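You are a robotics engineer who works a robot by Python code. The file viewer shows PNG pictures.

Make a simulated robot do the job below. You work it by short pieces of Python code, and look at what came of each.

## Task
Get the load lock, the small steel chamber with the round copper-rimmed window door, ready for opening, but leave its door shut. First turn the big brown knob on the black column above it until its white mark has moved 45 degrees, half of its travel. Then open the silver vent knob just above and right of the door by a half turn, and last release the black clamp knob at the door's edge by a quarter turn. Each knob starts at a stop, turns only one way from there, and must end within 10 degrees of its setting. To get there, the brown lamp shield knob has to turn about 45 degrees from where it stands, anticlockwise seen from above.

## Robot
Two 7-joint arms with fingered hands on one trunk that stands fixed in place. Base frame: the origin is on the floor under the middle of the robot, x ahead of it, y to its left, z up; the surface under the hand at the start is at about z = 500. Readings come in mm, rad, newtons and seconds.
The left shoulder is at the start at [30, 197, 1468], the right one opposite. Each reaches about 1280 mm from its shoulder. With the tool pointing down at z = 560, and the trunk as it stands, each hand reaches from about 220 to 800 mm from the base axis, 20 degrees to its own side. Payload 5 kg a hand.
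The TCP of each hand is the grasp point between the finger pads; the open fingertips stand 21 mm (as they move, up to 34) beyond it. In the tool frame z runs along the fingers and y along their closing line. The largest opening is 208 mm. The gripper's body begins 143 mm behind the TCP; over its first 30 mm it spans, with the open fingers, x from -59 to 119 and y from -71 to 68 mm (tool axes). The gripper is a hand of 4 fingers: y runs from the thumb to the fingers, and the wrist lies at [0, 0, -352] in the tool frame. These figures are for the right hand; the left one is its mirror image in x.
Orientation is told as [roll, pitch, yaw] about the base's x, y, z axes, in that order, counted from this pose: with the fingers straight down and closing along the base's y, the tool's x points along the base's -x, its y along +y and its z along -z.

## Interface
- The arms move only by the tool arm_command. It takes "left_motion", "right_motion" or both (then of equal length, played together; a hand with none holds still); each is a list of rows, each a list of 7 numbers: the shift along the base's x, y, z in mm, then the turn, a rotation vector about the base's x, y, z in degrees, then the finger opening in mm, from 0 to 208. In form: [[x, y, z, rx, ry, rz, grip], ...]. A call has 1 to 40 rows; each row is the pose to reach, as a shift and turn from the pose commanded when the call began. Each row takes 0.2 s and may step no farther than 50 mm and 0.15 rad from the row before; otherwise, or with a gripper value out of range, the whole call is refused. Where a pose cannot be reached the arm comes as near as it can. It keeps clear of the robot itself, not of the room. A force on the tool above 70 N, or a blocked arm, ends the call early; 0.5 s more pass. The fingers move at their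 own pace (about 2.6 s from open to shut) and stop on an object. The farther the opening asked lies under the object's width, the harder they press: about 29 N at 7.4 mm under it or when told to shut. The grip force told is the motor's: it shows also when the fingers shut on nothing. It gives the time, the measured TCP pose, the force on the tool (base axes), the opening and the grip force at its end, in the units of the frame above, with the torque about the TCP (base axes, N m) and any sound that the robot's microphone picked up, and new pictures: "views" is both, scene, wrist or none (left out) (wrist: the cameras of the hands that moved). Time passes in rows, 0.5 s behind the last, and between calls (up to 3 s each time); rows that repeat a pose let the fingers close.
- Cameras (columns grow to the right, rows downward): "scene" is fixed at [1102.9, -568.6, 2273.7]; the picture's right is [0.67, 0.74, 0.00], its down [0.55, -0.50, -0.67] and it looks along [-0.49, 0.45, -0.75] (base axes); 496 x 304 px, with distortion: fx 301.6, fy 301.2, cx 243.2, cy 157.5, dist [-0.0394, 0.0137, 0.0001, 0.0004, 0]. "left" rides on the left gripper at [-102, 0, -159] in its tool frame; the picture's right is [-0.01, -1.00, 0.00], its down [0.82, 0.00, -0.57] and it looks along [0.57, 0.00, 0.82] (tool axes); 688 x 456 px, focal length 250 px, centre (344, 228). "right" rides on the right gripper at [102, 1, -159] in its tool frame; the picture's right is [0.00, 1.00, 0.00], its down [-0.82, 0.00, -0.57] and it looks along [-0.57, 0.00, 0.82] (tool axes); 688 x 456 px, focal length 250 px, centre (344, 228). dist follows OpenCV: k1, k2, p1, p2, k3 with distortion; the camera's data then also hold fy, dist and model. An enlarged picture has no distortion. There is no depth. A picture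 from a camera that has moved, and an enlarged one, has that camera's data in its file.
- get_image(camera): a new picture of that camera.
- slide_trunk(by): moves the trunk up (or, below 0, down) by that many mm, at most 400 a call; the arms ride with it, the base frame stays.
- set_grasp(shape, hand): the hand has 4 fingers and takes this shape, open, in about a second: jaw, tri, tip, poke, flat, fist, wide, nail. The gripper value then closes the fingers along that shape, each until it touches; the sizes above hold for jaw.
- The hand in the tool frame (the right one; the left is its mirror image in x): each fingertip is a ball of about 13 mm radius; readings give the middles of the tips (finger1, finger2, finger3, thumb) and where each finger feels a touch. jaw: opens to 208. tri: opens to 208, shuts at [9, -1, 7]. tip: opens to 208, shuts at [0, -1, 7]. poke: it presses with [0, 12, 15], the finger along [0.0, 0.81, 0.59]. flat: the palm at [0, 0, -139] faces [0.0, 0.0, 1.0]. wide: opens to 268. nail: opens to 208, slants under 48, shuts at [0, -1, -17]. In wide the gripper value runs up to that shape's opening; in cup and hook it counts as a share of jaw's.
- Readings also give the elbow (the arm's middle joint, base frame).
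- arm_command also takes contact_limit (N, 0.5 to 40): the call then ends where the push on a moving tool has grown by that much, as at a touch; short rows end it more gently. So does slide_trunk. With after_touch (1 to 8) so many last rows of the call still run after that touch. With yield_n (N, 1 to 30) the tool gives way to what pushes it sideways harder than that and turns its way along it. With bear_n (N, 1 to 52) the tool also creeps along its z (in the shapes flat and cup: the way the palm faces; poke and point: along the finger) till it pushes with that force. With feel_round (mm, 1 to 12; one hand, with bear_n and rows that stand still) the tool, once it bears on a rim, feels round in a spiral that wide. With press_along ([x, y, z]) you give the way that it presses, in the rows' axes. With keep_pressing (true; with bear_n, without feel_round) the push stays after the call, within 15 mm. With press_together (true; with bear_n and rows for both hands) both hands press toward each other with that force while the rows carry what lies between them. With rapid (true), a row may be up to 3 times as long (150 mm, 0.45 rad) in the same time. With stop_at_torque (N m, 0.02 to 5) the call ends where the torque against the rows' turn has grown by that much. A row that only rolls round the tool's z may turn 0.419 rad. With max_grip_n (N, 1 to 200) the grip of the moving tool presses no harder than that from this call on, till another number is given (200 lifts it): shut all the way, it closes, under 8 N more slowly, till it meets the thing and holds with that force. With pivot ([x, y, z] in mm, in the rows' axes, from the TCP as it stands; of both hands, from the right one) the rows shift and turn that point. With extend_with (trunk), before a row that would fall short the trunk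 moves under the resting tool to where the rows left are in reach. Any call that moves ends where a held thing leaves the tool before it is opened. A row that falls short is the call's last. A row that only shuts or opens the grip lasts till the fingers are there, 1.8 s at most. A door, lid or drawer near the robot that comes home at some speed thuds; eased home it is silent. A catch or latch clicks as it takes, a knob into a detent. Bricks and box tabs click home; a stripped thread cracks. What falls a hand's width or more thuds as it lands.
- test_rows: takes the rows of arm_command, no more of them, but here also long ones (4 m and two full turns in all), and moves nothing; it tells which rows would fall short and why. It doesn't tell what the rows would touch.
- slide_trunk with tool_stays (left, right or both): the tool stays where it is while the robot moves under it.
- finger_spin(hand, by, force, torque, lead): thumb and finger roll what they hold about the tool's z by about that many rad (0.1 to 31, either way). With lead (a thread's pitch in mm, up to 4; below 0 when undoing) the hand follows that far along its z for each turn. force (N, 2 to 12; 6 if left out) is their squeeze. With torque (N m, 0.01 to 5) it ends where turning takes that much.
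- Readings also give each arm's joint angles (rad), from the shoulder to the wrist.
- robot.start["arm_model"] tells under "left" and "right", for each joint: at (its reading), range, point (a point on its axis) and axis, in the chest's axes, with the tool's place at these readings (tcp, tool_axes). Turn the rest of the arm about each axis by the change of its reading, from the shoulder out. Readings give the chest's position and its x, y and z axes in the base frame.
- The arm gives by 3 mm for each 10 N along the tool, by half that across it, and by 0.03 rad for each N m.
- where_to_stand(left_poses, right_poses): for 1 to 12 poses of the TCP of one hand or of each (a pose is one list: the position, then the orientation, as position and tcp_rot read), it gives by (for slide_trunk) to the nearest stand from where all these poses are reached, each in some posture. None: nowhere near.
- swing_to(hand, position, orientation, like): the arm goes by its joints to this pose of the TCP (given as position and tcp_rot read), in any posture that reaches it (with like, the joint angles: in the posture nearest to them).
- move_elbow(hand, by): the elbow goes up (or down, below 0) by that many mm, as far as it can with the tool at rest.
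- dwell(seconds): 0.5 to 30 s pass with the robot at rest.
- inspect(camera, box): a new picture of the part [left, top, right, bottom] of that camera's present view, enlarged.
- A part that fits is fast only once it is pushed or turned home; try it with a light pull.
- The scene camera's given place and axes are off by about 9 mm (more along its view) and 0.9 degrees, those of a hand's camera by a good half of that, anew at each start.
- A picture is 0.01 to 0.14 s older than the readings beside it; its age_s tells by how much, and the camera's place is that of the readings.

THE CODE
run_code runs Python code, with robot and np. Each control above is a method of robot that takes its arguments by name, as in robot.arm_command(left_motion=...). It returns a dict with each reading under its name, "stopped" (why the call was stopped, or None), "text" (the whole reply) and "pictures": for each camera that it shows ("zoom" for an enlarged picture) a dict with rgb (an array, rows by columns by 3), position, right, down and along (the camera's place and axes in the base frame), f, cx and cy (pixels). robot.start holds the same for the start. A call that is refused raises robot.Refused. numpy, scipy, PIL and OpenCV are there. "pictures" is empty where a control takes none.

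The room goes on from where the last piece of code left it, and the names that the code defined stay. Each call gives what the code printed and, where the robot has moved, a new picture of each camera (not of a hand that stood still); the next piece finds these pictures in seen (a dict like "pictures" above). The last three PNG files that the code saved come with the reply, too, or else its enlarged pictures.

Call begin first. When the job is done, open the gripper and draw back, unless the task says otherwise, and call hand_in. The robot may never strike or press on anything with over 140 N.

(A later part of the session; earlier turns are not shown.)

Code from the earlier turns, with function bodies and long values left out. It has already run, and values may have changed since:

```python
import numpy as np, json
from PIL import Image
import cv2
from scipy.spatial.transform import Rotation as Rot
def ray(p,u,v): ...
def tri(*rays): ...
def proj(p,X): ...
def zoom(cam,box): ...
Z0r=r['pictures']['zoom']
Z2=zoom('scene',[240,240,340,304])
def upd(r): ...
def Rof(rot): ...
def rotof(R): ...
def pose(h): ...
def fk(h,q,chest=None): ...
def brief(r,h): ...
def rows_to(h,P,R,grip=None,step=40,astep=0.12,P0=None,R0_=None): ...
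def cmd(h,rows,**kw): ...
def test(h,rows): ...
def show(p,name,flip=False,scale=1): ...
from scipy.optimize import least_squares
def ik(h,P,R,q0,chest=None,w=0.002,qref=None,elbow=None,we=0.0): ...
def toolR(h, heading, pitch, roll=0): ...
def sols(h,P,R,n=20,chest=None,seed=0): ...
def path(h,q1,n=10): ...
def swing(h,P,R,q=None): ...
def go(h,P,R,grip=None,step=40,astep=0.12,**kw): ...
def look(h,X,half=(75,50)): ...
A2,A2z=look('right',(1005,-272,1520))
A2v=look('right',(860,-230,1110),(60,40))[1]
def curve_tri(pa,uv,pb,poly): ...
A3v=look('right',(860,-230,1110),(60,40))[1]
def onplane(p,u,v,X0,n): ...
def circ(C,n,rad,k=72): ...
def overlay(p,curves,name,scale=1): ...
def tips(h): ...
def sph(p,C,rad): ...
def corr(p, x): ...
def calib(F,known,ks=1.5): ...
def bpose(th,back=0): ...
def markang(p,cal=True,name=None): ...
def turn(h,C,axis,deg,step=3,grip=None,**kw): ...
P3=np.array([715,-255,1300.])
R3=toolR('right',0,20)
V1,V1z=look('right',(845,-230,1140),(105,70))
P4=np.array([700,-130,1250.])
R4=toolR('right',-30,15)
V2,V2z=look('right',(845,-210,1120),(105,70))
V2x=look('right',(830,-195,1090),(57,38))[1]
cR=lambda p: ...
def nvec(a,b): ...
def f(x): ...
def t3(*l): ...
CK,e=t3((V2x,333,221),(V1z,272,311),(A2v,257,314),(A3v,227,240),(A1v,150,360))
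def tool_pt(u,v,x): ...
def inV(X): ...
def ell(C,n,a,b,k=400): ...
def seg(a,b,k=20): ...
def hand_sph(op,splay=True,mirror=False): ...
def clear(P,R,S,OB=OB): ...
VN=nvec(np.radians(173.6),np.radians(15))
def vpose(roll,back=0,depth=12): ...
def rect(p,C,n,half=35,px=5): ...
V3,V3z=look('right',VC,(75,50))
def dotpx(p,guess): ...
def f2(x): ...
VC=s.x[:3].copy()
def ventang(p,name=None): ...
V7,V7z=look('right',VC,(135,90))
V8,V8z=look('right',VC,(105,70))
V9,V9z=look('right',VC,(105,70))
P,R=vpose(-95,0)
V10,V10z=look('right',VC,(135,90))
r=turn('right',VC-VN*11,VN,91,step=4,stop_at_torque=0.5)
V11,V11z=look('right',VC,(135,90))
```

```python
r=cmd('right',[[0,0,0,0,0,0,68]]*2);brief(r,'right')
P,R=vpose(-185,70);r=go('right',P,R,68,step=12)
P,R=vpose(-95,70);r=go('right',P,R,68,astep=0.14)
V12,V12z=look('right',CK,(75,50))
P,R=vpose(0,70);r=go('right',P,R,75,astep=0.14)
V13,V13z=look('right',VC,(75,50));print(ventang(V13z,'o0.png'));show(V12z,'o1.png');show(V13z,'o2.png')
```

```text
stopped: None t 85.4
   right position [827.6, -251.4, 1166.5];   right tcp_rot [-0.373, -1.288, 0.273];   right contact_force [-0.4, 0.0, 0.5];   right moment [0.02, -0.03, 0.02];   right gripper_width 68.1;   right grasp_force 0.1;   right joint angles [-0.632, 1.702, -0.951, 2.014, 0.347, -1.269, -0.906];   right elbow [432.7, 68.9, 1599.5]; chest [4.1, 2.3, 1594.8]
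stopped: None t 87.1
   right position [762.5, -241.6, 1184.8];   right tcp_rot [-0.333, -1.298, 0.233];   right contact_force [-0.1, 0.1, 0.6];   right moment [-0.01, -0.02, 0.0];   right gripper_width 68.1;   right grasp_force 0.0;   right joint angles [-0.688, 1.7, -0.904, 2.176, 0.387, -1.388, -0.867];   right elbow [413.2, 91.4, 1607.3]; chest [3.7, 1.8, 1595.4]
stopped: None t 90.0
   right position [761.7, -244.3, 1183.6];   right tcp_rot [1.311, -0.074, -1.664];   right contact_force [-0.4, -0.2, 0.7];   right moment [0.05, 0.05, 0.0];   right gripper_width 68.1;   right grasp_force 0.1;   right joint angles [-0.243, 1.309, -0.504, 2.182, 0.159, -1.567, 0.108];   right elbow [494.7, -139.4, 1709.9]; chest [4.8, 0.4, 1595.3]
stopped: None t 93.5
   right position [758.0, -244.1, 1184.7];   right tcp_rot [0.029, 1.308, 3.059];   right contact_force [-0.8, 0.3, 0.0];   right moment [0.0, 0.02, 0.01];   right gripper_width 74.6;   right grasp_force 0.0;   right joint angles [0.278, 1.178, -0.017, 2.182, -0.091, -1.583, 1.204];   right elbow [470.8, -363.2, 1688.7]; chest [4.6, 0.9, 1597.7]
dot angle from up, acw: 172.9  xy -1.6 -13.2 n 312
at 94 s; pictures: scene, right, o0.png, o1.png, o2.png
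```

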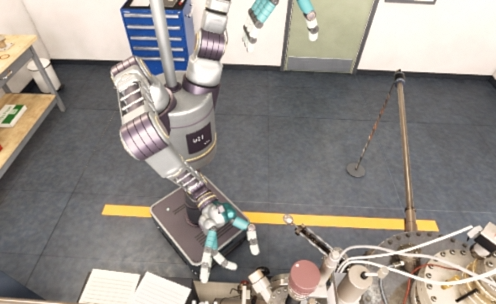

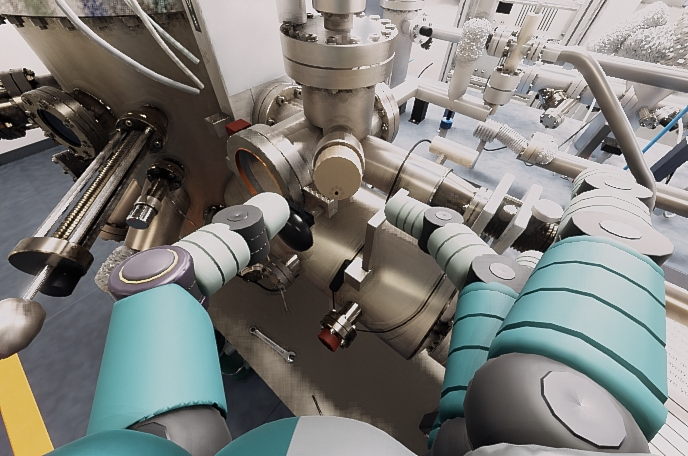

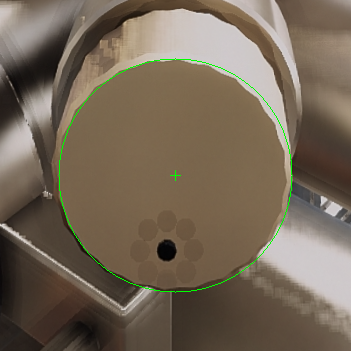

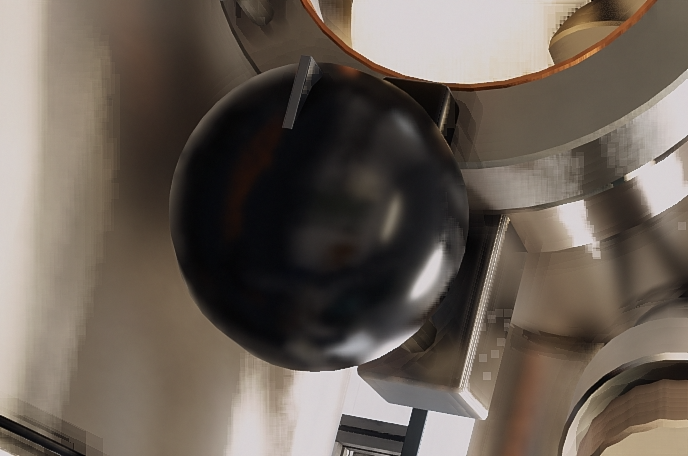

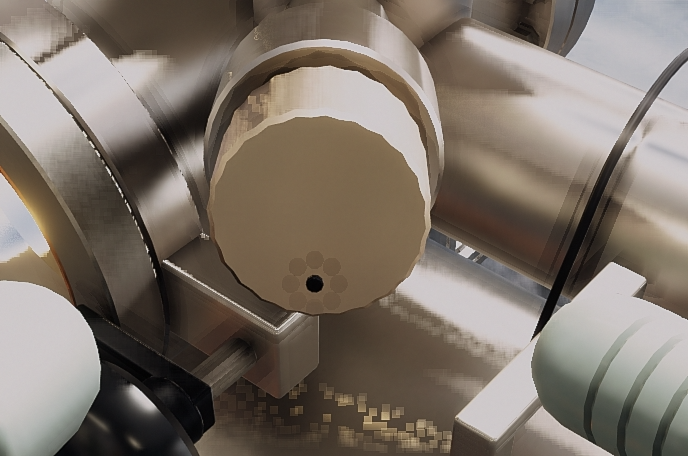

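```python
def ventfine(p,name):
    o,XX,YY=rect(cR(p),VC,VN,half=30,px=10);g=cv2.GaussianBlur(o.astype(np.float32),(0,0),1.0)
    ref=np.median(g[250:350,250:350].reshape(-1,3),0)
    # face outline by colour step along rays
    pts=[]
    for a in np.radians(np.arange(0,360,2)):
        rr=np.arange(195,270,0.5);xs=300+rr*np.cos(a);ys=300-rr*np.sin(a)
        v=cv2.remap(g,xs[None].astype(np.float32),ys[None].astype(np.float32),cv2.INTER_LINEAR)[0]
        d=np.linalg.norm(v-v[:10].mean(0),axis=1);k=np.argmax(d>18)
        if d.max()>18: pts.append((rr[k]*np.cos(a)/10,rr[k]*np.sin(a)/10))
    pts=np.array(pts)
    s=least_squares(lambda x:np.hypot(*(pts-x[:2]).T)-x[2],[0,0,23],loss='soft_l1',f_scale=0.2)
    o2,X2,Y2=rect(cR(p),VC+VN*3.0,VN,half=30,px=10);gry=o2.mean(2);sel=np.hypot(X2,Y2)<19
    k=sel&(gry<(np.median(gry[sel])+gry[sel].min())/2);x,y=X2[k].mean()-s.x[0],Y2[k].mean()-s.x[1]
    o=o.copy()
    for q_ in pts: cv2.circle(o,(int(300+q_[0]*10),int(300-q_[1]*10)),1,(0,255,0),-1)
    Image.fromarray(o).save(name)
    return s.x.round(2),round(x,2),round(y,2),round(float(np.degrees(np.arctan2(-x,y))),1)
print(ventfine(V3z,'o0.png'),ventfine(V13z,'o1.png'))
```

```text
(array([-0.16, -0.37, 22.85]), np.float64(0.02), np.float64(13.31), -0.1) (array([-0.81,  0.14, 22.75]), np.float64(-0.87), np.float64(-13.6), 176.4)
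at 94 s; pictures: o0.png, o1.png
```

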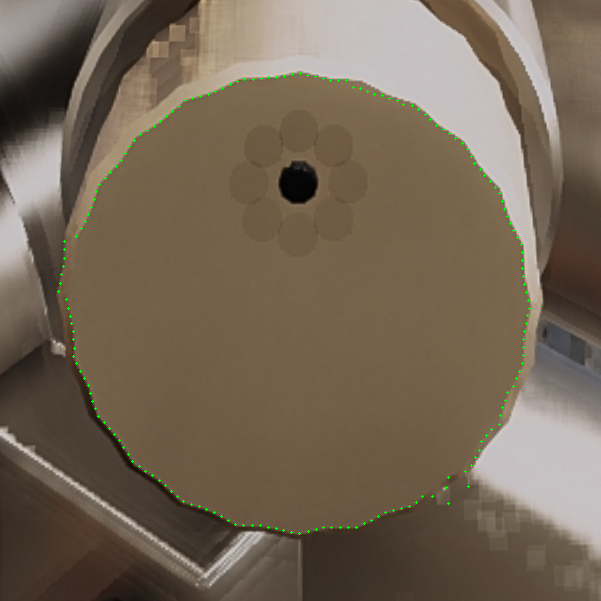

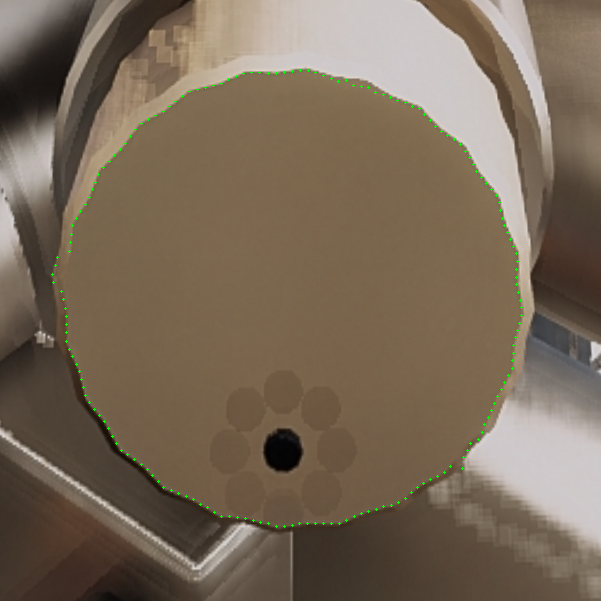

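```python
def fitcirc(obs,x0):
    def f(x):
        n=nvec(x[3],x[4]);e=[]
        for p,l in obs:
            p=cR(p)
            for u,v in l:
                o,d=ray(p,u,v);c=circ(x[:3],n,x[5],1441)-o
                w=c-np.outer(c@d,d);i=np.linalg.norm(w,axis=1).argmin()
                t=w[(i+1)%1440]-w[i-1];nn=np.cross(t,d);nn/=np.linalg.norm(nn);e.append(w[i]@nn)
        return e
    s=least_squares(f,x0,x_scale=[1,1,1,.02,.02,1],diff_step=1e-5);print(s.x[:3],np.degrees(s.x[3:5]),s.x[5],np.round(s.fun,1));return s.x
xw=fitcirc([(V2z,[(77,190),(257,238),(125,138),(200,286),(205,162),(110,255)]),(V1z,[(148,113),(257,232),(160,99),(243,250),(210,140),(185,200)]),(A2v,[(80,55),(226,197),(160,108),(140,140)]),(V7,[(437,180),(486,110),(470,70)][:0]),(V12z,[(455,90),(302,5),(655,0),(560,65),(360,58)])],[914,-149,1098,np.radians(131),0,45])
def silh(p,X,name=None):
    p=cR(p);g=cv2.GaussianBlur(p['rgb'],(0,0),1).max(2);return p,g
obsE=[(V12z,[(170,215),(320,371),(469,215),(205,110),(215,328),(420,333),(420,100)]),
      (V2x,[(228,205),(439,232),(350,310),(315,133),(255,155),(410,170),(410,290),(275,285)]),
      (V1z,[(229,290),(317,338),(295,361),(250,264),(250,335)]),
      (A3v,[(197,235),(232,299),(235,181),(203,275),(205,200)]),
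      (A2v,[(206,285),(290,365),(225,263),(240,347)]),
      (V11,[(396,115),(466,105),(420,162),(437,64)])]
def fe(x):
    n=nvec(x[3],0);C=x[:3];a,b=x[4:6];M=(np.eye(3)-np.outer(n,n))/a+np.outer(n,n)/b;e=[]
    for p,l in obsE:
        for u,v in l:
            o,d=ray(cR(p),u,v);o2=M@(o-C);d2=M@d;d2/=np.linalg.norm(d2)
            w=o2-d2*(o2@d2);k=np.linalg.norm(w);e.append((k-1)/np.linalg.norm(M@(w/k)))
    return e
s=least_squares(fe,np.r_[CK,np.radians(131),28,14],x_scale=[1,1,1,.02,1,1]);print(s.x,np.degrees(s.x[3]),np.round(s.fun,1))
xe=s.x
print('red valve',t3((V2,368,299),(V1,329,314),(V3,331,340)))
print('small port',t3((V2,301,272),(V1,289,259),(V3,272,275)))
print('block',t3((V2z,446,365),(V1z,428,410)))
print('stick flange',t3((V1,143,243),(V3,48,258),(A2,226,333)))
print('ball',t3((A2,221,375),(V13,12,327),(Z0r,499,94)))
L1=robot.get_image(camera='left')['pictures']['left'];u=proj(L1,pose('right')[0]-pose('right')[1][:,2]*170);print(u)
L1z=zoom('left',[u[0]-90,u[1]-60,u[0]+90,u[1]+60])
S2=zoom('scene',[160,170,300,290])
```

```text
[ 915.07  -147.465 1092.683] [135.981   2.775] 50.64324676916163 [ 0.2  0.2  0.6 -1.9  0.   1.8 -1.2 -0.8  0.2 -1.1 -1.3 -1.4 -0.   0.3  0.7  2.1  0.8  1.  -0.2 -0.7  0.6]
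[ 823.307 -196.881 1093.227    2.389   29.104   15.662] 136.8577799574741 [ 0.4  0.3  0.3  1.2  0.3  0.8  0.1  0.6 -1.3  0.7  0.4  0.1 -0.3 -0.7  0.6 -0.5 -0.1  0.4 -0.1 -0.8 -1.1 -0.  -0.7 -1.  -0.8  0.7  1.4 -0.4  1.8  0.7 -1.1
 -0.1 -1.6]
red valve (array([ 758.452, -230.45 ,  882.754]), [1.9, 0.7, 1.9])
small port (array([ 883.559, -128.753,  898.652]), [1.2, 3.2, 2.3])
block (array([ 823.937, -281.451,  980.474]), [1.8, 1.8])
stick flange (array([ 818.142,   62.083, 1092.932]), [8.1, 4.6, 12.2])
ball (array([ 734.56 ,   49.339, 1096.318]), [3.7, 2.8, 2.7])
[252.699 215.64 ]
at 94 s; pictures: 142_zoom.png, 143_zoom.png
```

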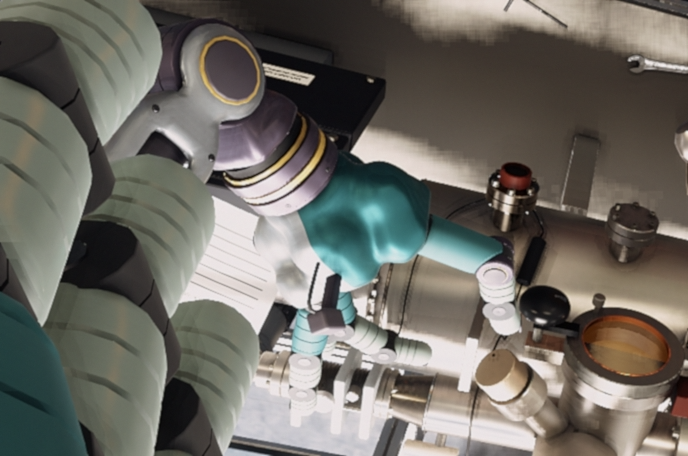

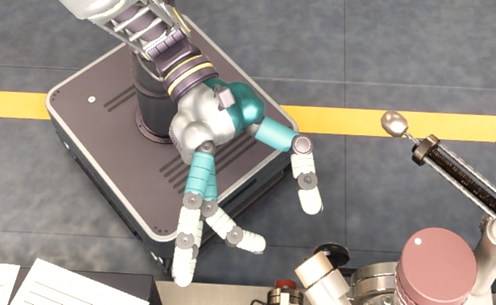

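```python
CK=np.array([823.3,-196.9,1093.5]);DN=nvec(np.radians(135.5),0);DL=np.cross([0,0,1],DN)
def inC(X): d=np.array(X)-CK;return np.array([d@DL,d[2],-d@DN]).round(1)
def cpose(roll,back=0,tilt=10,h='right'):
    R=toolR(h,-44.5,0,roll)
    # tilt about the closing line so that the wrist swings to the camera side
    R=Rot.from_rotvec(R[:,1]*np.radians(-tilt if h=='right' else tilt)).as_matrix()@R
    return CK-R[:,2]*6.5+DN*back+R[:,1]*1.3,R
def cyl(C,n,rad,L): return np.vstack([circ(np.array(C)-n*d,n,rad,24) for d in np.linspace(0,L,6)])
OC={'vent':(np.vstack([cyl(VC,VN,24,30),cyl(VC-VN*30,VN,30,35)]),1),
 'door':(np.vstack([circ((915,-147.5,1093),DN,rr) for rr in (72,62,50)]),2),
 'screw':(seg((872.6,-159,1047),np.array((872.6,-159,1047))-DN*25),7),
 'bracket':(np.vstack([seg((819,-291,1093),(876,-347,1093)),seg((819,-291,1093),(819,-291,980))]),10),
 'block':(np.array([[824,-281,965.]]),25),'redvalve':(seg((758,-230,883),(800,-272,883)),24),'port':(np.array([[884,-129,899.]]),30),
 'ball':(seg((733,46,1100),(735,46,1100),2),22),'stick':(seg((810,62,1093),(1000,90,1050)),35)}
def body():
    S=[((0,0,-175),72),((0,0,-200),62)]+[((0,0,z),52) for z in range(-230,-360,-20)]+[((102,0,-159),30),((0,-70,-125),28)]
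    return S
for k,X in [('vent',VC),('window',(915,-147.5,1093)),('ball',(733,46,1100)),('bartip',(871,-184,1101)),('screw',(872.6,-159,1047))]: print(k,inC(X))
for roll,back in [(110,80),(110,40),(110,0),(90,0),(65,0),(45,0),(20,0),(20,40),(20,80)]:
    P,R=cpose(roll,back);print(roll,back,'wrist',inC(P-352*R[:,2]),clear(P,R,hand_sph(80)+body(),OC))
for roll in (110,20):
    P,R=cpose(roll);print(roll)
    for q,pts in sols('right',P,R,10): print(q,pts[3].round(),pts[5].round())
```

```text
vent [38.2 73.3 38. ]
window [-99.5  -0.5  30.8]
ball [-110.     6.5 -234.7]
bartip [-42.6   7.5  25. ]
screw [-61.6 -46.5   8.6]
110 80 wrist [  58.1  -22.5 -433.1] {'vent': 90, 'door': 97, 'screw': 77, 'bracket': 138, 'block': 115, 'redvalve': 80, 'port': 67, 'ball': 48, 'stick': 109}
110 40 wrist [  58.1  -22.5 -393.1] {'vent': 50, 'door': 58, 'screw': 44, 'bracket': 103, 'block': 82, 'redvalve': 65, 'port': 41, 'ball': 47, 'stick': 100}
110 0 wrist [  58.1  -22.5 -353.1] {'vent': 12, 'door': 22, 'screw': 24, 'bracket': 73, 'block': 55, 'redvalve': 56, 'port': 22, 'ball': 57, 'stick': 98}
90 0 wrist [  62.3   -1.3 -353.1] {'vent': 20, 'door': 35, 'screw': 42, 'bracket': 49, 'block': 21, 'redvalve': 21, 'port': 32, 'ball': 58, 'stick': 100}
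65 0 wrist [  57.    25.1 -353.1] {'vent': 34, 'door': 22, 'screw': 64, 'bracket': 38, 'block': 26, 'redvalve': 26, 'port': 85, 'ball': 56, 'stick': 98}
45 0 wrist [  44.9   43.1 -353.1] {'vent': 45, 'door': 16, 'screw': 68, 'bracket': 47, 'block': 29, 'redvalve': 42, 'port': 136, 'ball': 51, 'stick': 93}
20 0 wrist [  22.5   58.1 -353.1] {'vent': 60, 'door': 16, 'screw': 46, 'bracket': 42, 'block': 63, 'redvalve': 101, 'port': 173, 'ball': 42, 'stick': 78}
20 40 wrist [  22.5   58.1 -393.1] {'vent': 84, 'door': 56, 'screw': 62, 'bracket': 80, 'block': 92, 'redvalve': 102, 'port': 176, 'ball': 31, 'stick': 66}
20 80 wrist [  22.5   58.1 -433.1] {'vent': 114, 'door': 96, 'screw': 91, 'bracket': 120, 'block': 126, 'redvalve': 114, 'port': 186, 'ball': 20, 'stick': 52}
110
[ 0.54   1.915  0.599  1.414 -0.323 -1.923  2.561] [ 419. -320. 1346.] [ 531.    9. 1071.]
[ 0.193  1.767  0.228  1.414  0.268 -1.934  2.982] [ 485. -223. 1446.] [ 531.    9. 1071.]
[ 0.174  1.762  0.207  1.414 -2.842  1.929 -0.138] [ 487. -216. 1451.] [ 531.    9. 1071.]
[-0.652  1.962 -0.674  1.414 -1.747  1.251  0.433] [ 388.  103. 1481.] [ 531.    9. 1071.]
[-0.102  1.746 -0.085  1.414 -2.442  1.788  0.13 ] [ 492. -111. 1496.] [ 531.    9. 1071.]
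[-0.139  1.749 -0.124  1.414  0.749 -1.761 -2.982] [ 490.  -96. 1500.] [ 531.    9. 1071.]
[-0.138  1.749 -0.124  1.414  0.749 -1.761 -2.982] [ 490.  -96. 1500.] [ 531.    9. 1071.]
[-0.293  1.781 -0.288  1.414  0.948 -1.636 -2.871] [ 474.  -33. 1509.] [ 531.    9. 1071.]
20
[ 0.257  1.683  0.414  1.518  0.372 -1.864  1.306] [ 491. -260. 1477.] [ 556.   35. 1152.]
[-0.941  2.034 -0.936  1.518  1.832 -0.673  1.884] [ 304.  183. 1485.] [ 556.   35. 1152.]
[ 0.305  1.705  0.468  1.518 -2.842  1.883 -1.892] [ 484. -275. 1461.] [ 556.   35. 1152.]
[-0.637  1.76  -0.576  1.518  1.388 -1.1    1.906] [ 417.   89. 1569.] [ 556.   35. 1152.]
[ 0.71   2.039  0.941  1.518 -0.431 -1.845  0.677] [ 368. -342. 1292.] [ 556.   35. 1152.]
[-0.478  1.676 -0.397  1.518 -1.923  1.286 -1.29 ] [ 457.   26. 1584.] [ 556.   35. 1152.]
[-0.444  1.663 -0.359  1.518 -1.958  1.322 -1.305] [ 464.   12. 1585.] [ 556.   35. 1152.]
[-0.609  1.742 -0.544  1.518 -1.785  1.136 -1.244] [ 425.   78. 1573.] [ 556.   35. 1152.]
at 94 s; pictures: none, as the robot has not moved
```

```python
def rel(h,poses,grip):
    p0,r0=pose(h)
    return [list(np.array(P)-p0)+list(np.degrees(Rot.from_matrix(R@r0.T).as_rotvec()))+[grip] for P,R in poses]
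P0_,R0_=vpose(0,110)
for ro in (100,90):
  for tl in (10,14):
    W=[(P0_,R0_),cpose(ro/2,110,tl),cpose(ro,110,tl),cpose(ro,50,tl),cpose(ro,0,tl)]+[cpose(ro-a,0,tl) for a in (15,30,45,60,75,92)]+[cpose(ro-92,50,tl)]
    W[1]=(np.array([715,-190,1170.]),W[1][1])
    print(ro,tl,test('right',rel('right',W,80)).split('\n')[0])
    print([min(clear(P,R,hand_sph(80)+body(),OC).items(),key=lambda kv:kv[1]) for P,R in W])
```

```text
100 10 every row is in reach
[('vent', 87), ('vent', 95), ('ball', 57), ('port', 42), ('vent', 14), ('block', 17), ('block', 20), ('door', 18), ('door', 16), ('door', 17), ('door', 16), ('ball', 24)]
100 14 every row is in reach
[('vent', 87), ('vent', 95), ('ball', 68), ('port', 44), ('vent', 14), ('block', 14), ('block', 17), ('door', 18), ('door', 16), ('door', 17), ('door', 16), ('ball', 29)]
90 10 every row is in reach
[('vent', 87), ('vent', 94), ('ball', 58), ('redvalve', 40), ('vent', 20), ('block', 16), ('door', 20), ('door', 16), ('door', 16), ('door', 16), ('door', 17), ('ball', 19)]
90 14 every row is in reach
[('vent', 87), ('vent', 94), ('ball', 68), ('redvalve', 37), ('vent', 19), ('block', 13), ('door', 20), ('door', 16), ('door', 16), ('door', 16), ('door', 17), ('ball', 22)]
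at 94 s; pictures: scene
```

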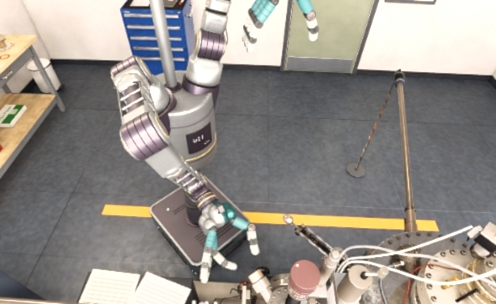

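```python
r=go('right',P0_,R0_,80)
r=go('right',np.array([715,-190,1170.]),cpose(50,110)[1],80,step=25,astep=0.1)
P,R=cpose(100,110);r=go('right',P,R,80,step=20,astep=0.08,contact_limit=8)
C1,C1z=look('right',CK,(105,70))
def ovC(p,name):
    p=cR(p);overlay(p,[circ(CK,DN,29),circ((915,-147.5,1093),DN,50.6),circ(VC,VN,23)],name)
ovC(C1z,'o0.png')
```

```text
stopped: None t 94.2
   right position [723.8, -239.7, 1195.2];   right tcp_rot [0.003, 1.307, 3.034];   right contact_force [0.6, -0.1, -0.3];   right moment [-0.01, -0.01, -0.01];   right gripper_width 80.0;   right grasp_force 0.1;   right joint angles [0.288, 1.171, -0.017, 2.267, -0.101, -1.658, 1.199];   right elbow [467.5, -368.3, 1696.2]; chest [3.8, -1.7, 1598.4]
stopped: None t 97.1
   right position [715.3, -190.4, 1170.7];   right tcp_rot [-1.435, 0.681, 1.008];   right contact_force [0.3, 0.9, -0.5];   right moment [-0.03, -0.02, -0.11];   right gripper_width 80.1;   right grasp_force 0.0;   right joint angles [0.035, 1.503, 0.182, 1.918, 0.654, -2.009, 2.201];   right elbow [510.7, -200.4, 1590.3]; chest [6.0, 2.1, 1597.0]
stopped: None t 102.2
   right position [739.6, -115.9, 1088.9];   right tcp_rot [-1.591, -0.164, 0.976];   right contact_force [0.4, -0.4, -0.5];   right moment [0.01, 0.01, 0.0];   right gripper_width 80.2;   right grasp_force 0.0;   right joint angles [-0.059, 1.778, 0.124, 1.55, 0.613, -2.012, 3.019];   right elbow [487.0, -120.0, 1481.2]; chest [4.9, 1.2, 1598.9]
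at 102 s; pictures: scene, right, o0.png
```

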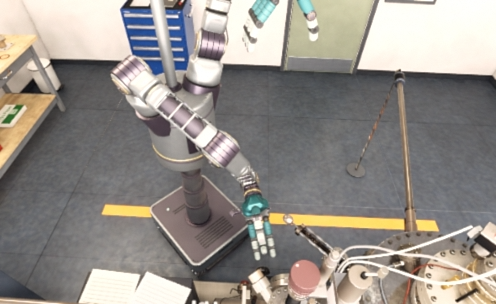

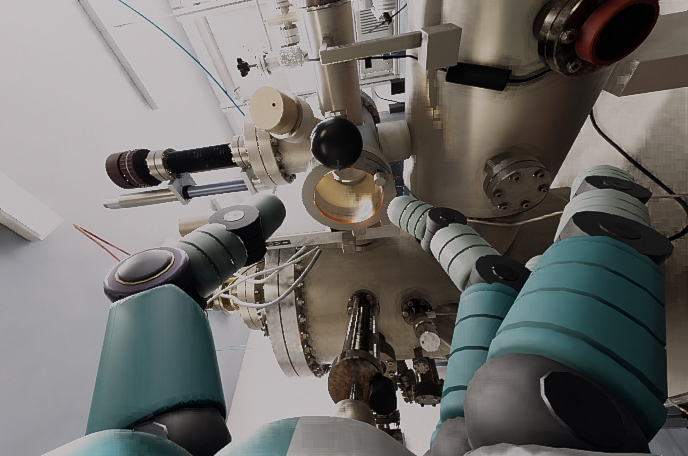

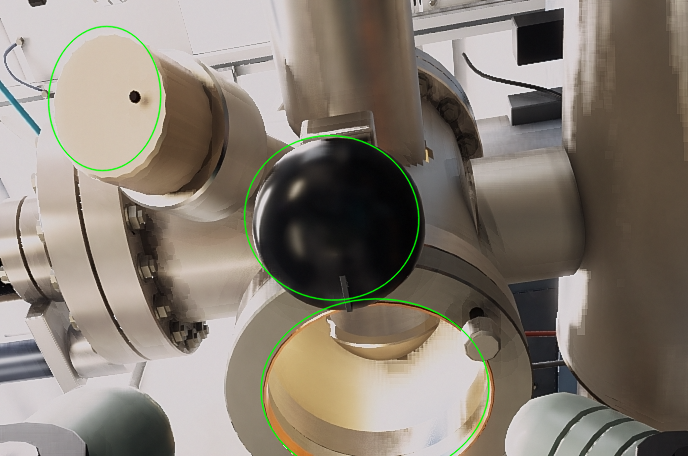

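```python
P,R=cpose(92,50);r=go('right',P,R,80,step=12,astep=0.05,contact_limit=6)
print(P,rotof(R))
C2,C2z=look('right',CK,(105,70));ovC(C2z,'o0.png')
T=tips('right');print(inC(T[1]),inC(T[3]))
```

```text
stopped: None t 105.1
   right position [783.1, -156.5, 1092.1];   right tcp_rot [-1.583, -0.036, 0.973];   right contact_force [0.7, 0.1, 0.5];   right moment [0.04, 0.04, -0.08];   right gripper_width 80.2;   right grasp_force 0.0;   right joint angles [-0.038, 1.726, 0.065, 1.527, 0.602, -1.908, 2.897];   right elbow [495.3, -137.0, 1496.3]; chest [5.2, 0.9, 1598.9]
[ 782.313 -158.14  1092.161] [-1.577 -0.034  0.969]
[ -4.  -54.3 -48.6] [  0.3  53.1 -50.7]
at 105 s; pictures: scene, right, o0.png
```

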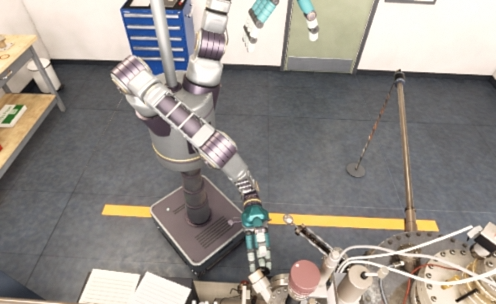

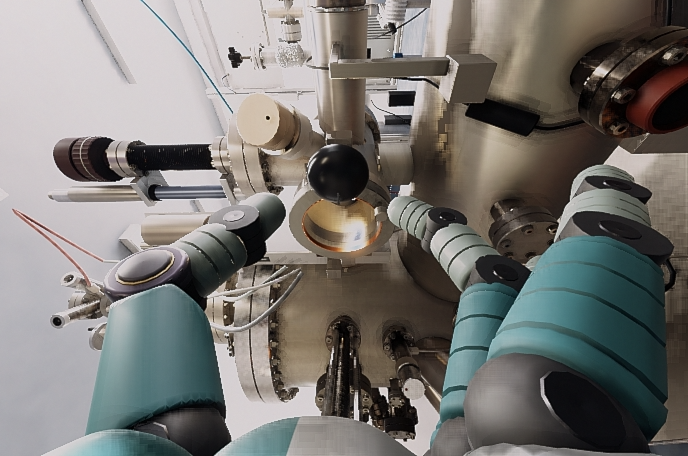

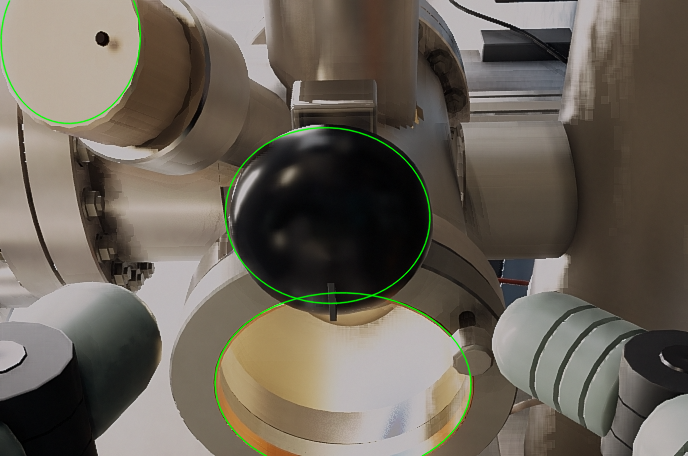

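```python
CK=CK+[0,0,-1.0]-DL*1.0
P,R=cpose(92,0);r=go('right',P,R,80,step=8,contact_limit=5)
T=tips('right');print(inC(T[1]),inC(T[3]))
assert r['stopped'] is None
C3,C3z=look('right',CK,(135,90))
r=cmd('right',[[0,0,0,0,0,0,43]]*4,max_grip_n=18);brief(r,'right');print(r['right_fingertips'],r.get('right_touch'),r.get('right_mean force'))
T=tips('right');print(inC(T[1]),inC(T[3]))
C4,C4z=look('right',CK,(135,90))
```

```text
stopped: None t 108.2
   right position [818.3, -194.8, 1092.2];   right tcp_rot [-1.579, -0.037, 0.969];   right contact_force [-0.5, 0.1, 0.1];   right moment [0.01, 0.0, 0.03];   right gripper_width 80.2;   right grasp_force 0.1;   right joint angles [0.002, 1.696, 0.031, 1.485, 0.564, -1.827, 2.883];   right elbow [500.6, -160.3, 1505.2]; chest [5.4, 0.8, 1598.9]
[ -0.3 -53.2   3.1] [ 4.  54.2  1.5]
stopped: None t 110.0
   right position [818.7, -195.2, 1091.8];   right tcp_rot [-1.577, -0.037, 0.969];   right contact_force [0.9, -0.6, -0.9];   right moment [0.05, 0.05, 0.01];   right gripper_width 50.3;   right grasp_force 18.0;   right joint angles [0.002, 1.695, 0.031, 1.487, 0.564, -1.827, 2.883];   right elbow [499.2, -164.3, 1505.1]; chest [6.1, 2.2, 1597.4]
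[[36.1, 126.2, 5.4], [-0.4, 37.2, 8.2], [-36.9, 131.1, 2.9], [-0.4, -39.3, 5.5]] [None, [-1.0, 26.6, 7.5], None, [-3.2, -27.1, 5.8]] [0.85, -0.39, -0.16]
[ -0.2 -37.8   3.5] [ 3.1 38.6  0.9]
at 110 s; pictures: scene, right, 161_zoom.png, 164_zoom.png
```

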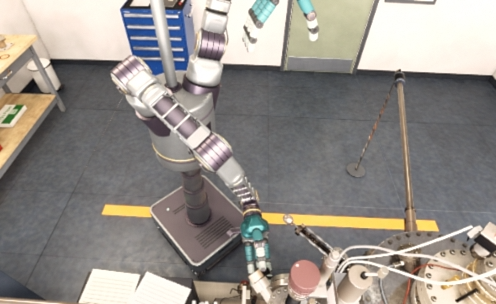

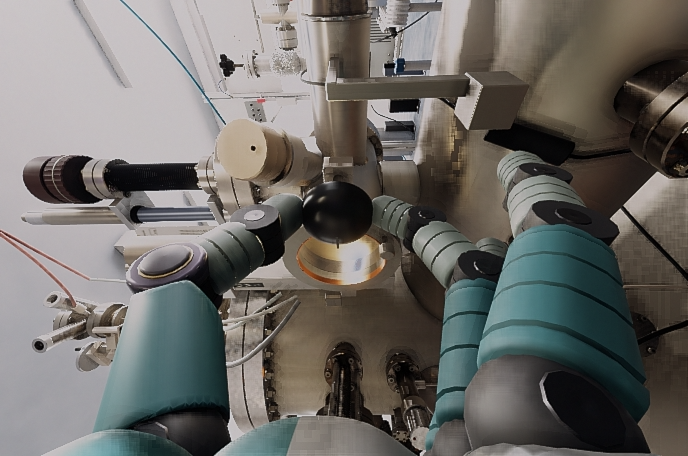

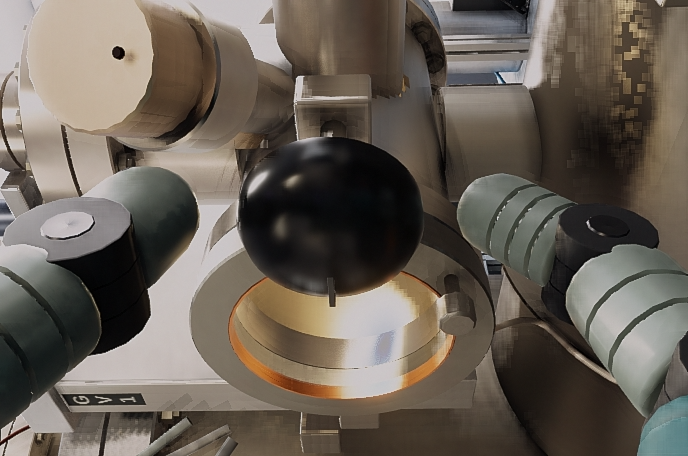

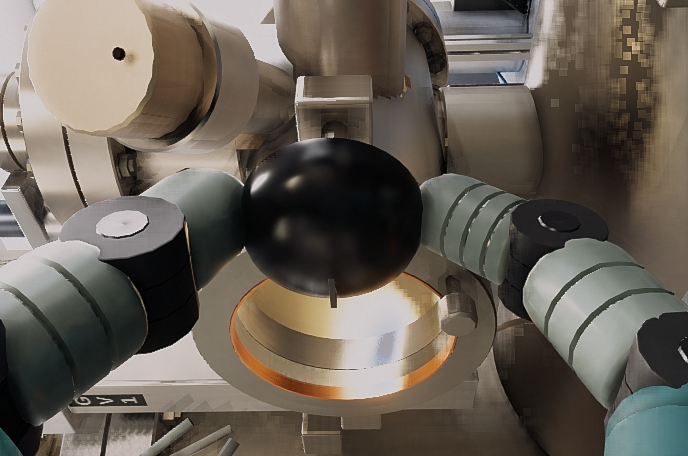

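```python
T=tips('right');CP=(T[1]+T[3])/2-DL*1.0;print(inC(CP))
r=turn('right',CP,DN,15,step=2,stop_at_torque=0.4)
print('axial torque',np.array(r['right_moment'])@DN)
C5,C5z=look('right',CK,(135,90))
```

```text
[0.5 0.4 2.2]
stopped: None t 112.0
   right position [818.5, -195.1, 1092.4];   right tcp_rot [-1.533, 0.22, 0.972];   right contact_force [2.7, -0.7, 0.2];   right moment [0.06, 0.07, 0.04];   right gripper_width 49.5;   right grasp_force 18.3;   right joint angles [-0.038, 1.663, 0.003, 1.522, 0.632, -1.772, 2.656];   right elbow [503.0, -152.5, 1525.6]; chest [6.2, 2.3, 1597.5]
   tips [[37.4, 123.4, 6.3], [-0.1, 36.2, 8.3], [-36.6, 131.0, 4.0], [-0.4, -39.3, 5.5]] [None, [-0.7, 26.5, 8.6], None, [-3.4, -26.8, 6.2]] []
axial torque 0.0062686215517386915
at 112 s; pictures: scene, right, 168_zoom.png
```

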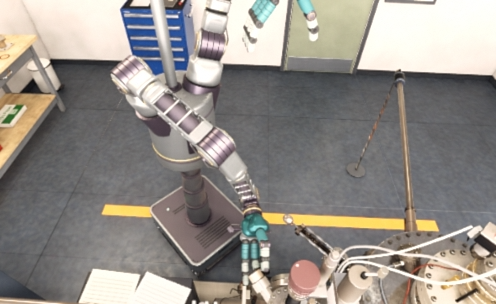

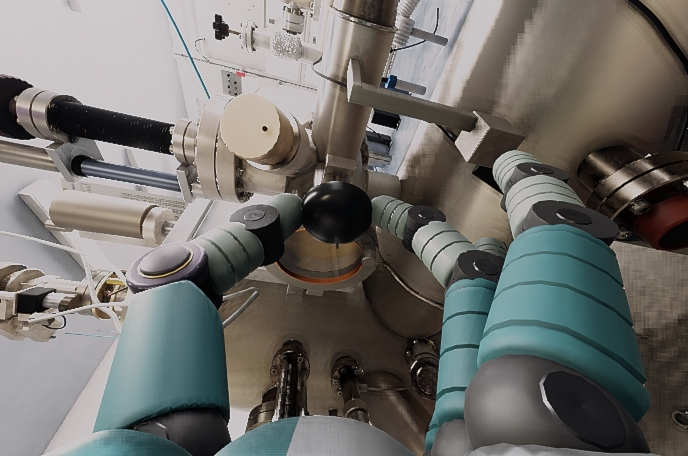

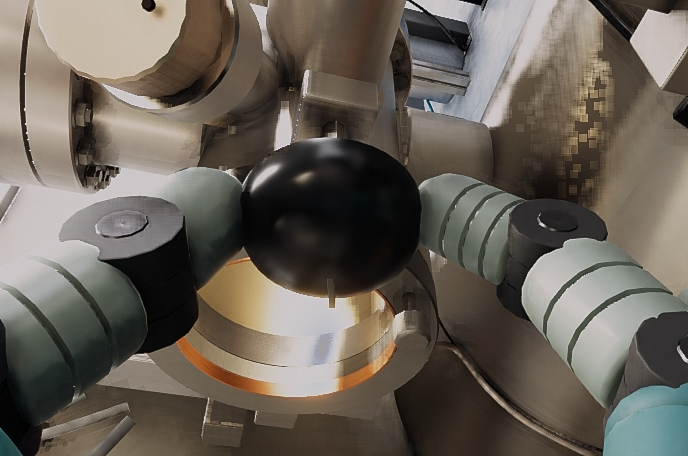

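```python
r=turn('right',CP,DN,40,step=3,stop_at_torque=0.4)
C6,C6z=look('right',CK,(135,90))
if r['stopped'] is None and np.linalg.norm(r['right_contact_force'])<10:
    r=turn('right',CP,DN,35,step=2.5,stop_at_torque=0.4)
    print('axial torque',np.array(r['right_moment'])@DN)
    C7,C7z=look('right',CK,(135,90))
```

```text
stopped: None t 115.2
   right position [818.2, -194.4, 1093.3];   right tcp_rot [-1.358, 0.908, 1.066];   right contact_force [5.4, -0.8, 1.2];   right moment [0.05, -0.02, -0.06];   right gripper_width 48.5;   right grasp_force 17.9;   right joint angles [-0.164, 1.6, -0.068, 1.559, 0.846, -1.623, 2.009];   right elbow [500.7, -109.9, 1565.4]; chest [6.4, 2.4, 1591.2]
   tips [[37.4, 123.4, 6.3], [-0.1, 36.2, 8.3], [-36.6, 131.0, 4.0], [0.4, -40.5, 6.0]] [None, [-0.9, 25.5, 7.5], None, [-3.0, -27.3, 5.8]] []
stopped: None t 118.4
   right position [819.0, -193.4, 1095.3];   right tcp_rot [-0.21, 1.399, 2.16];   right contact_force [3.7, 1.2, 0.0];   right moment [0.05, -0.02, -0.06];   right gripper_width 48.9;   right grasp_force 18.0;   right joint angles [-0.243, 1.597, -0.108, 1.501, 1.028, -1.534, 1.379];   right elbow [492.9, -72.0, 1577.1]; chest [5.6, 2.7, 1592.9]
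   tips [[37.4, 123.4, 6.3], [-0.1, 36.2, 8.3], [-36.8, 125.5, 4.9], [-0.3, -40.2, 5.4]] [None, [-2.1, 26.1, 7.5], None, [-2.8, -28.3, 5.5]] []
axial torque -0.049680707743706094
at 118 s; pictures: scene, right, 172_zoom.png, 175_zoom.png
```

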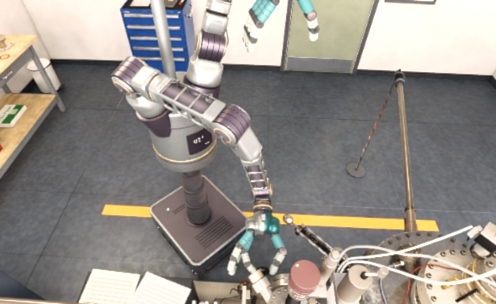

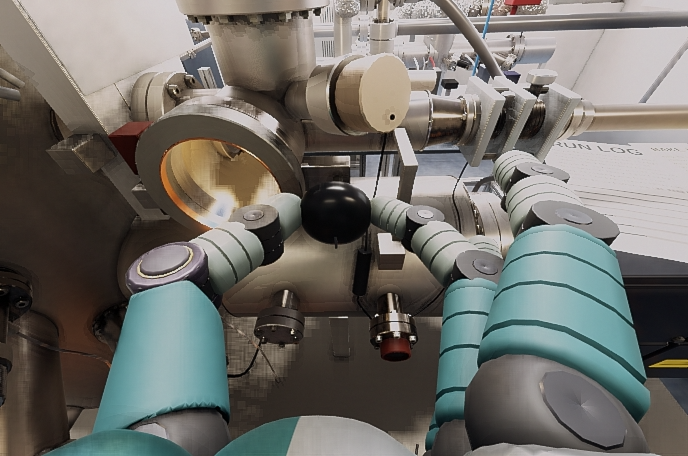

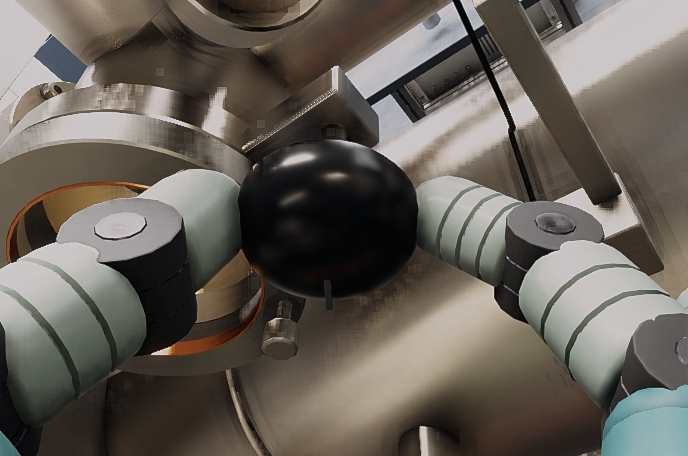

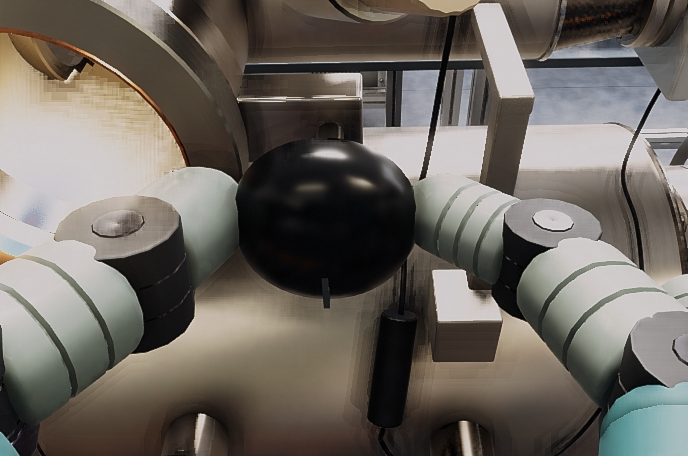

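```python
r=cmd('right',[[0,0,0,0,0,0,80]]*2);brief(r,'right')
P,R=pose('right')
r=go('right',P-R[:,2]*45,R,80,step=10,contact_limit=6)
C8,C8z=look('right',CK+DL*-30,(135,90))
P,R=pose('right')
W=[(P+[-35,5,55],R),(P4,R4)]
for a,b in W: print(min(clear(a,b,hand_sph(80)+body(),OC).items(),key=lambda kv:kv[1]))
print(test('right',rel('right',W,80)).split('\n')[0])
```

```text
stopped: None t 120.8
   right position [818.9, -193.8, 1095.6];   right tcp_rot [-0.219, 1.397, 2.152];   right contact_force [-0.9, -0.5, -0.4];   right moment [0.05, 0.01, -0.02];   right gripper_width 79.7;   right grasp_force 0.0;   right joint angles [-0.243, 1.597, -0.11, 1.503, 1.026, -1.534, 1.381];   right elbow [492.9, -72.0, 1577.1]; chest [4.8, 1.5, 1592.8]
stopped: None t 123.2
   right position [786.9, -163.0, 1103.6];   right tcp_rot [-0.216, 1.398, 2.154];   right contact_force [-0.4, -0.3, 0.5];   right moment [-0.03, 0.01, -0.03];   right gripper_width 79.7;   right grasp_force 0.1;   right joint angles [-0.283, 1.593, -0.072, 1.562, 1.063, -1.593, 1.41];   right elbow [490.5, -57.1, 1586.0]; chest [4.5, 1.8, 1592.8]
('ball', 59)
('ball', 140)
every row is in reach
at 123 s; pictures: scene, right, 180_zoom.png
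```

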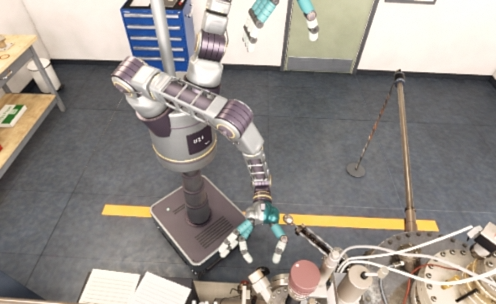

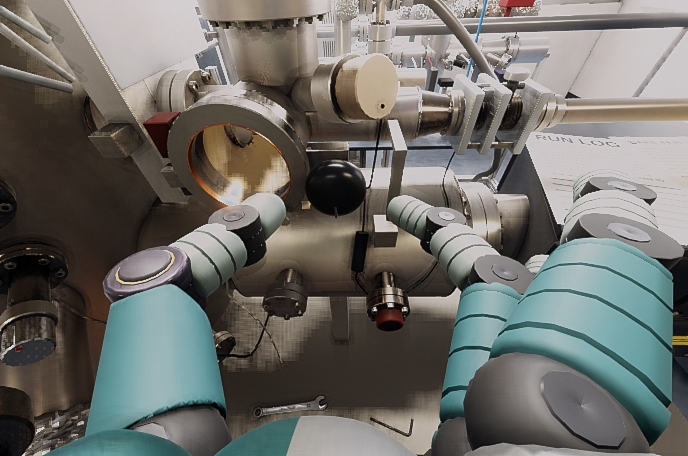

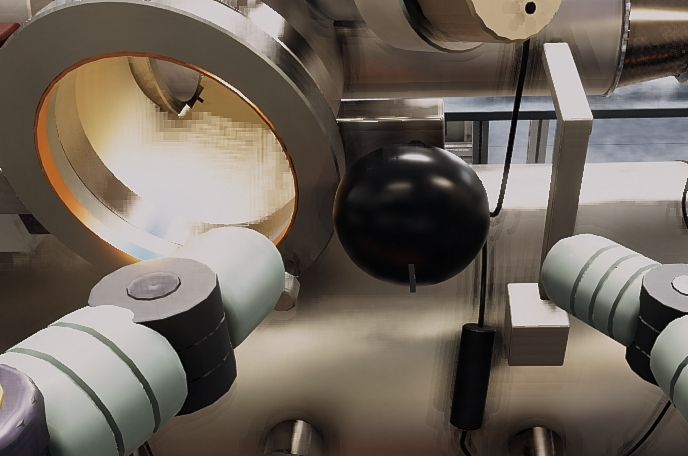

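```python
r=go('right',*W[0],80,step=15,contact_limit=8)
r=go('right',P4,R4,105,step=25)
E1,E1z=look('right',(845,-210,1120),(105,70))
r=go('right',P3,R3,105,step=30)
E2,E2z=look('right',(845,-230,1140),(105,70))
def pair(a,b,name): Image.fromarray(np.hstack([a['rgb'],b['rgb']])).save(name)
pair(V2z,E1z,'o0.png');pair(V1z,E2z,'o1.png')
# rib angle before / after, on a plane 12 mm in front of the knob centre
def rib(p,u,v):
    X=inC(onplane(cR(p),u,v,CK+DN*13,DN));return X,round(float(np.degrees(np.arctan2(X[1],X[0]))%360),1)
print('before',rib(C3z,332,293),'after',rib(C8z,412,279))
```

```text
stopped: None t 126.2
   right position [751.7, -156.9, 1157.5];   right tcp_rot [-0.217, 1.396, 2.154];   right contact_force [-0.2, -0.6, -0.2];   right moment [0.0, 0.0, -0.04];   right gripper_width 79.7;   right grasp_force 0.0;   right joint angles [-0.319, 1.485, -0.04, 1.742, 1.098, -1.651, 1.456];   right elbow [485.2, -57.3, 1645.1]; chest [4.4, 1.7, 1592.8]
stopped: None t 127.8
   right position [697.8, -131.6, 1252.2];   right tcp_rot [0.016, 1.308, 2.636];   right contact_force [0.7, -0.6, -0.4];   right moment [0.0, -0.02, 0.0];   right gripper_width 103.6;   right grasp_force 0.1;   right joint angles [-0.389, 1.215, -0.035, 2.183, 0.942, -1.616, 1.494];   right elbow [461.9, -77.1, 1772.1]; chest [4.4, 1.6, 1592.7]
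stopped: None t 129.9
   right position [716.7, -254.6, 1300.0];   right tcp_rot [-0.01, 1.222, 3.126];   right contact_force [-0.1, 0.5, -0.2];   right moment [0.0, -0.01, 0.04];   right gripper_width 104.3;   right grasp_force 0.1;   right joint angles [-0.176, 0.892, -0.497, 2.45, -0.141, -1.417, 1.583];   right elbow [423.1, -245.1, 1866.0]; chest [4.3, -0.7, 1592.2]
before (array([-18.8,  -0.5, -13. ]), 181.5) after (array([ -0.7, -17.4, -13. ]), 267.7)
at 130 s; pictures: scene, right, o0.png, o1.png
```

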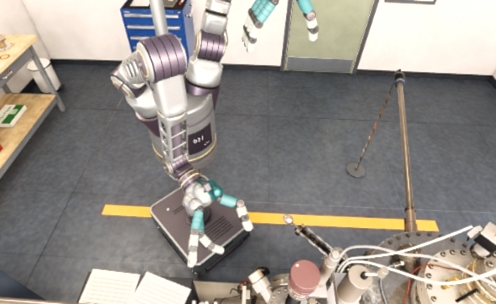

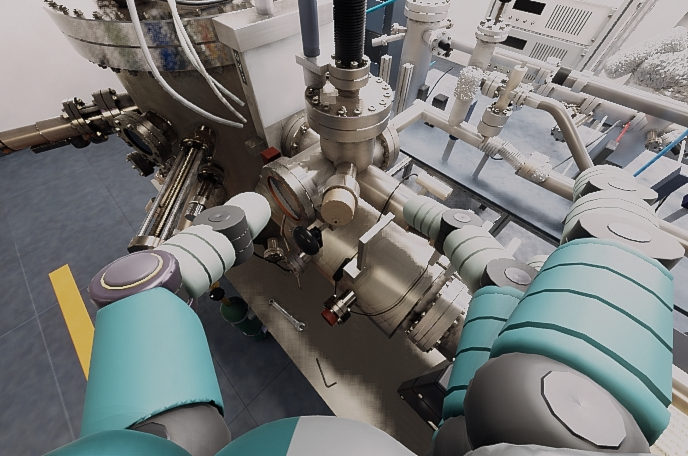

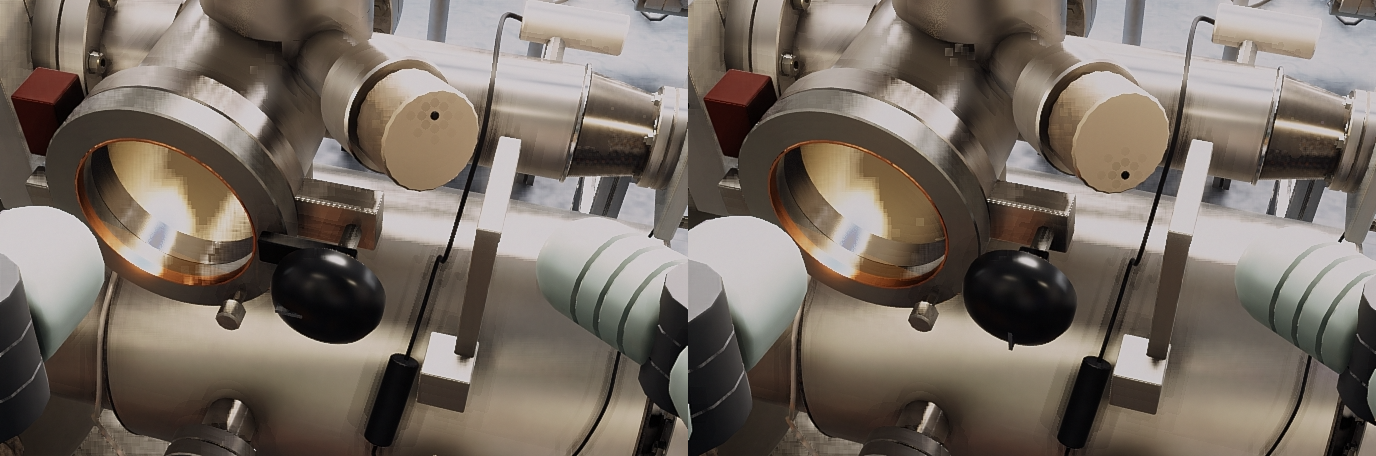

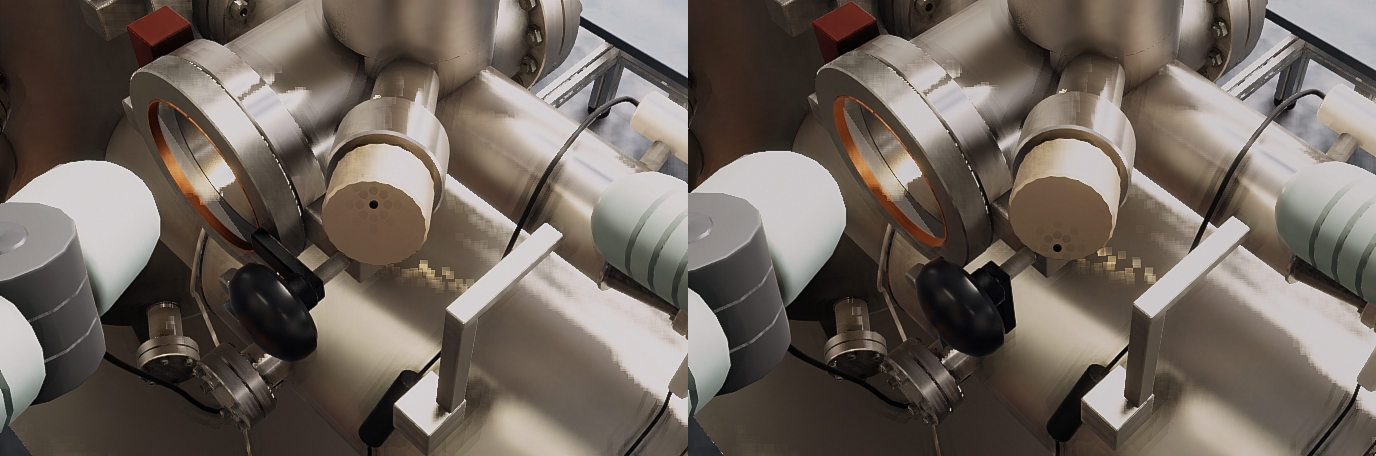

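```python
P5=np.array([700,-330,1560.]);R5=toolR('right',10,30)
rows=rows_to('right',P5,R5,208,step=30);print(test('right',rows).split('\n')[0])
for q,pts in sols('right',P5,R5,1): print(q)
P5=np.array([700,-300,1420.]);R5=toolR('right',5,40)
rows=rows_to('right',P5,R5,208,step=30);t=test('right',rows).split('\n')[0];print(t)
if t.startswith('every'):
    r=go('right',P5,R5,208,step=25)
r=upd(robot.dwell(seconds=5))
S3=zoom('scene',[240,240,340,304])
E3,E3z=look('right',(870,-210,1120),(105,70))
pair(Z2,S3,'o0.png');show(E3z,'o1.png')
```

```text
every row is in reach
[-0.168  0.009 -0.5    2.345 -0.887 -0.332  1.869]
every row is in reach
stopped: None t 131.7
   right position [701.6, -301.8, 1416.5];   right tcp_rot [-0.002, 0.87, -3.053];   right contact_force [0.2, 0.4, -0.4];   right moment [-0.02, 0.01, -0.03];   right gripper_width 206.2;   right grasp_force 0.1;   right joint angles [-0.309, 0.281, -0.618, 2.379, -0.44, -0.41, 1.597];   right elbow [195.8, -323.7, 2024.4]; chest [5.4, -0.3, 1591.2]
at 137 s; pictures: scene, right, o0.png, o1.png
```

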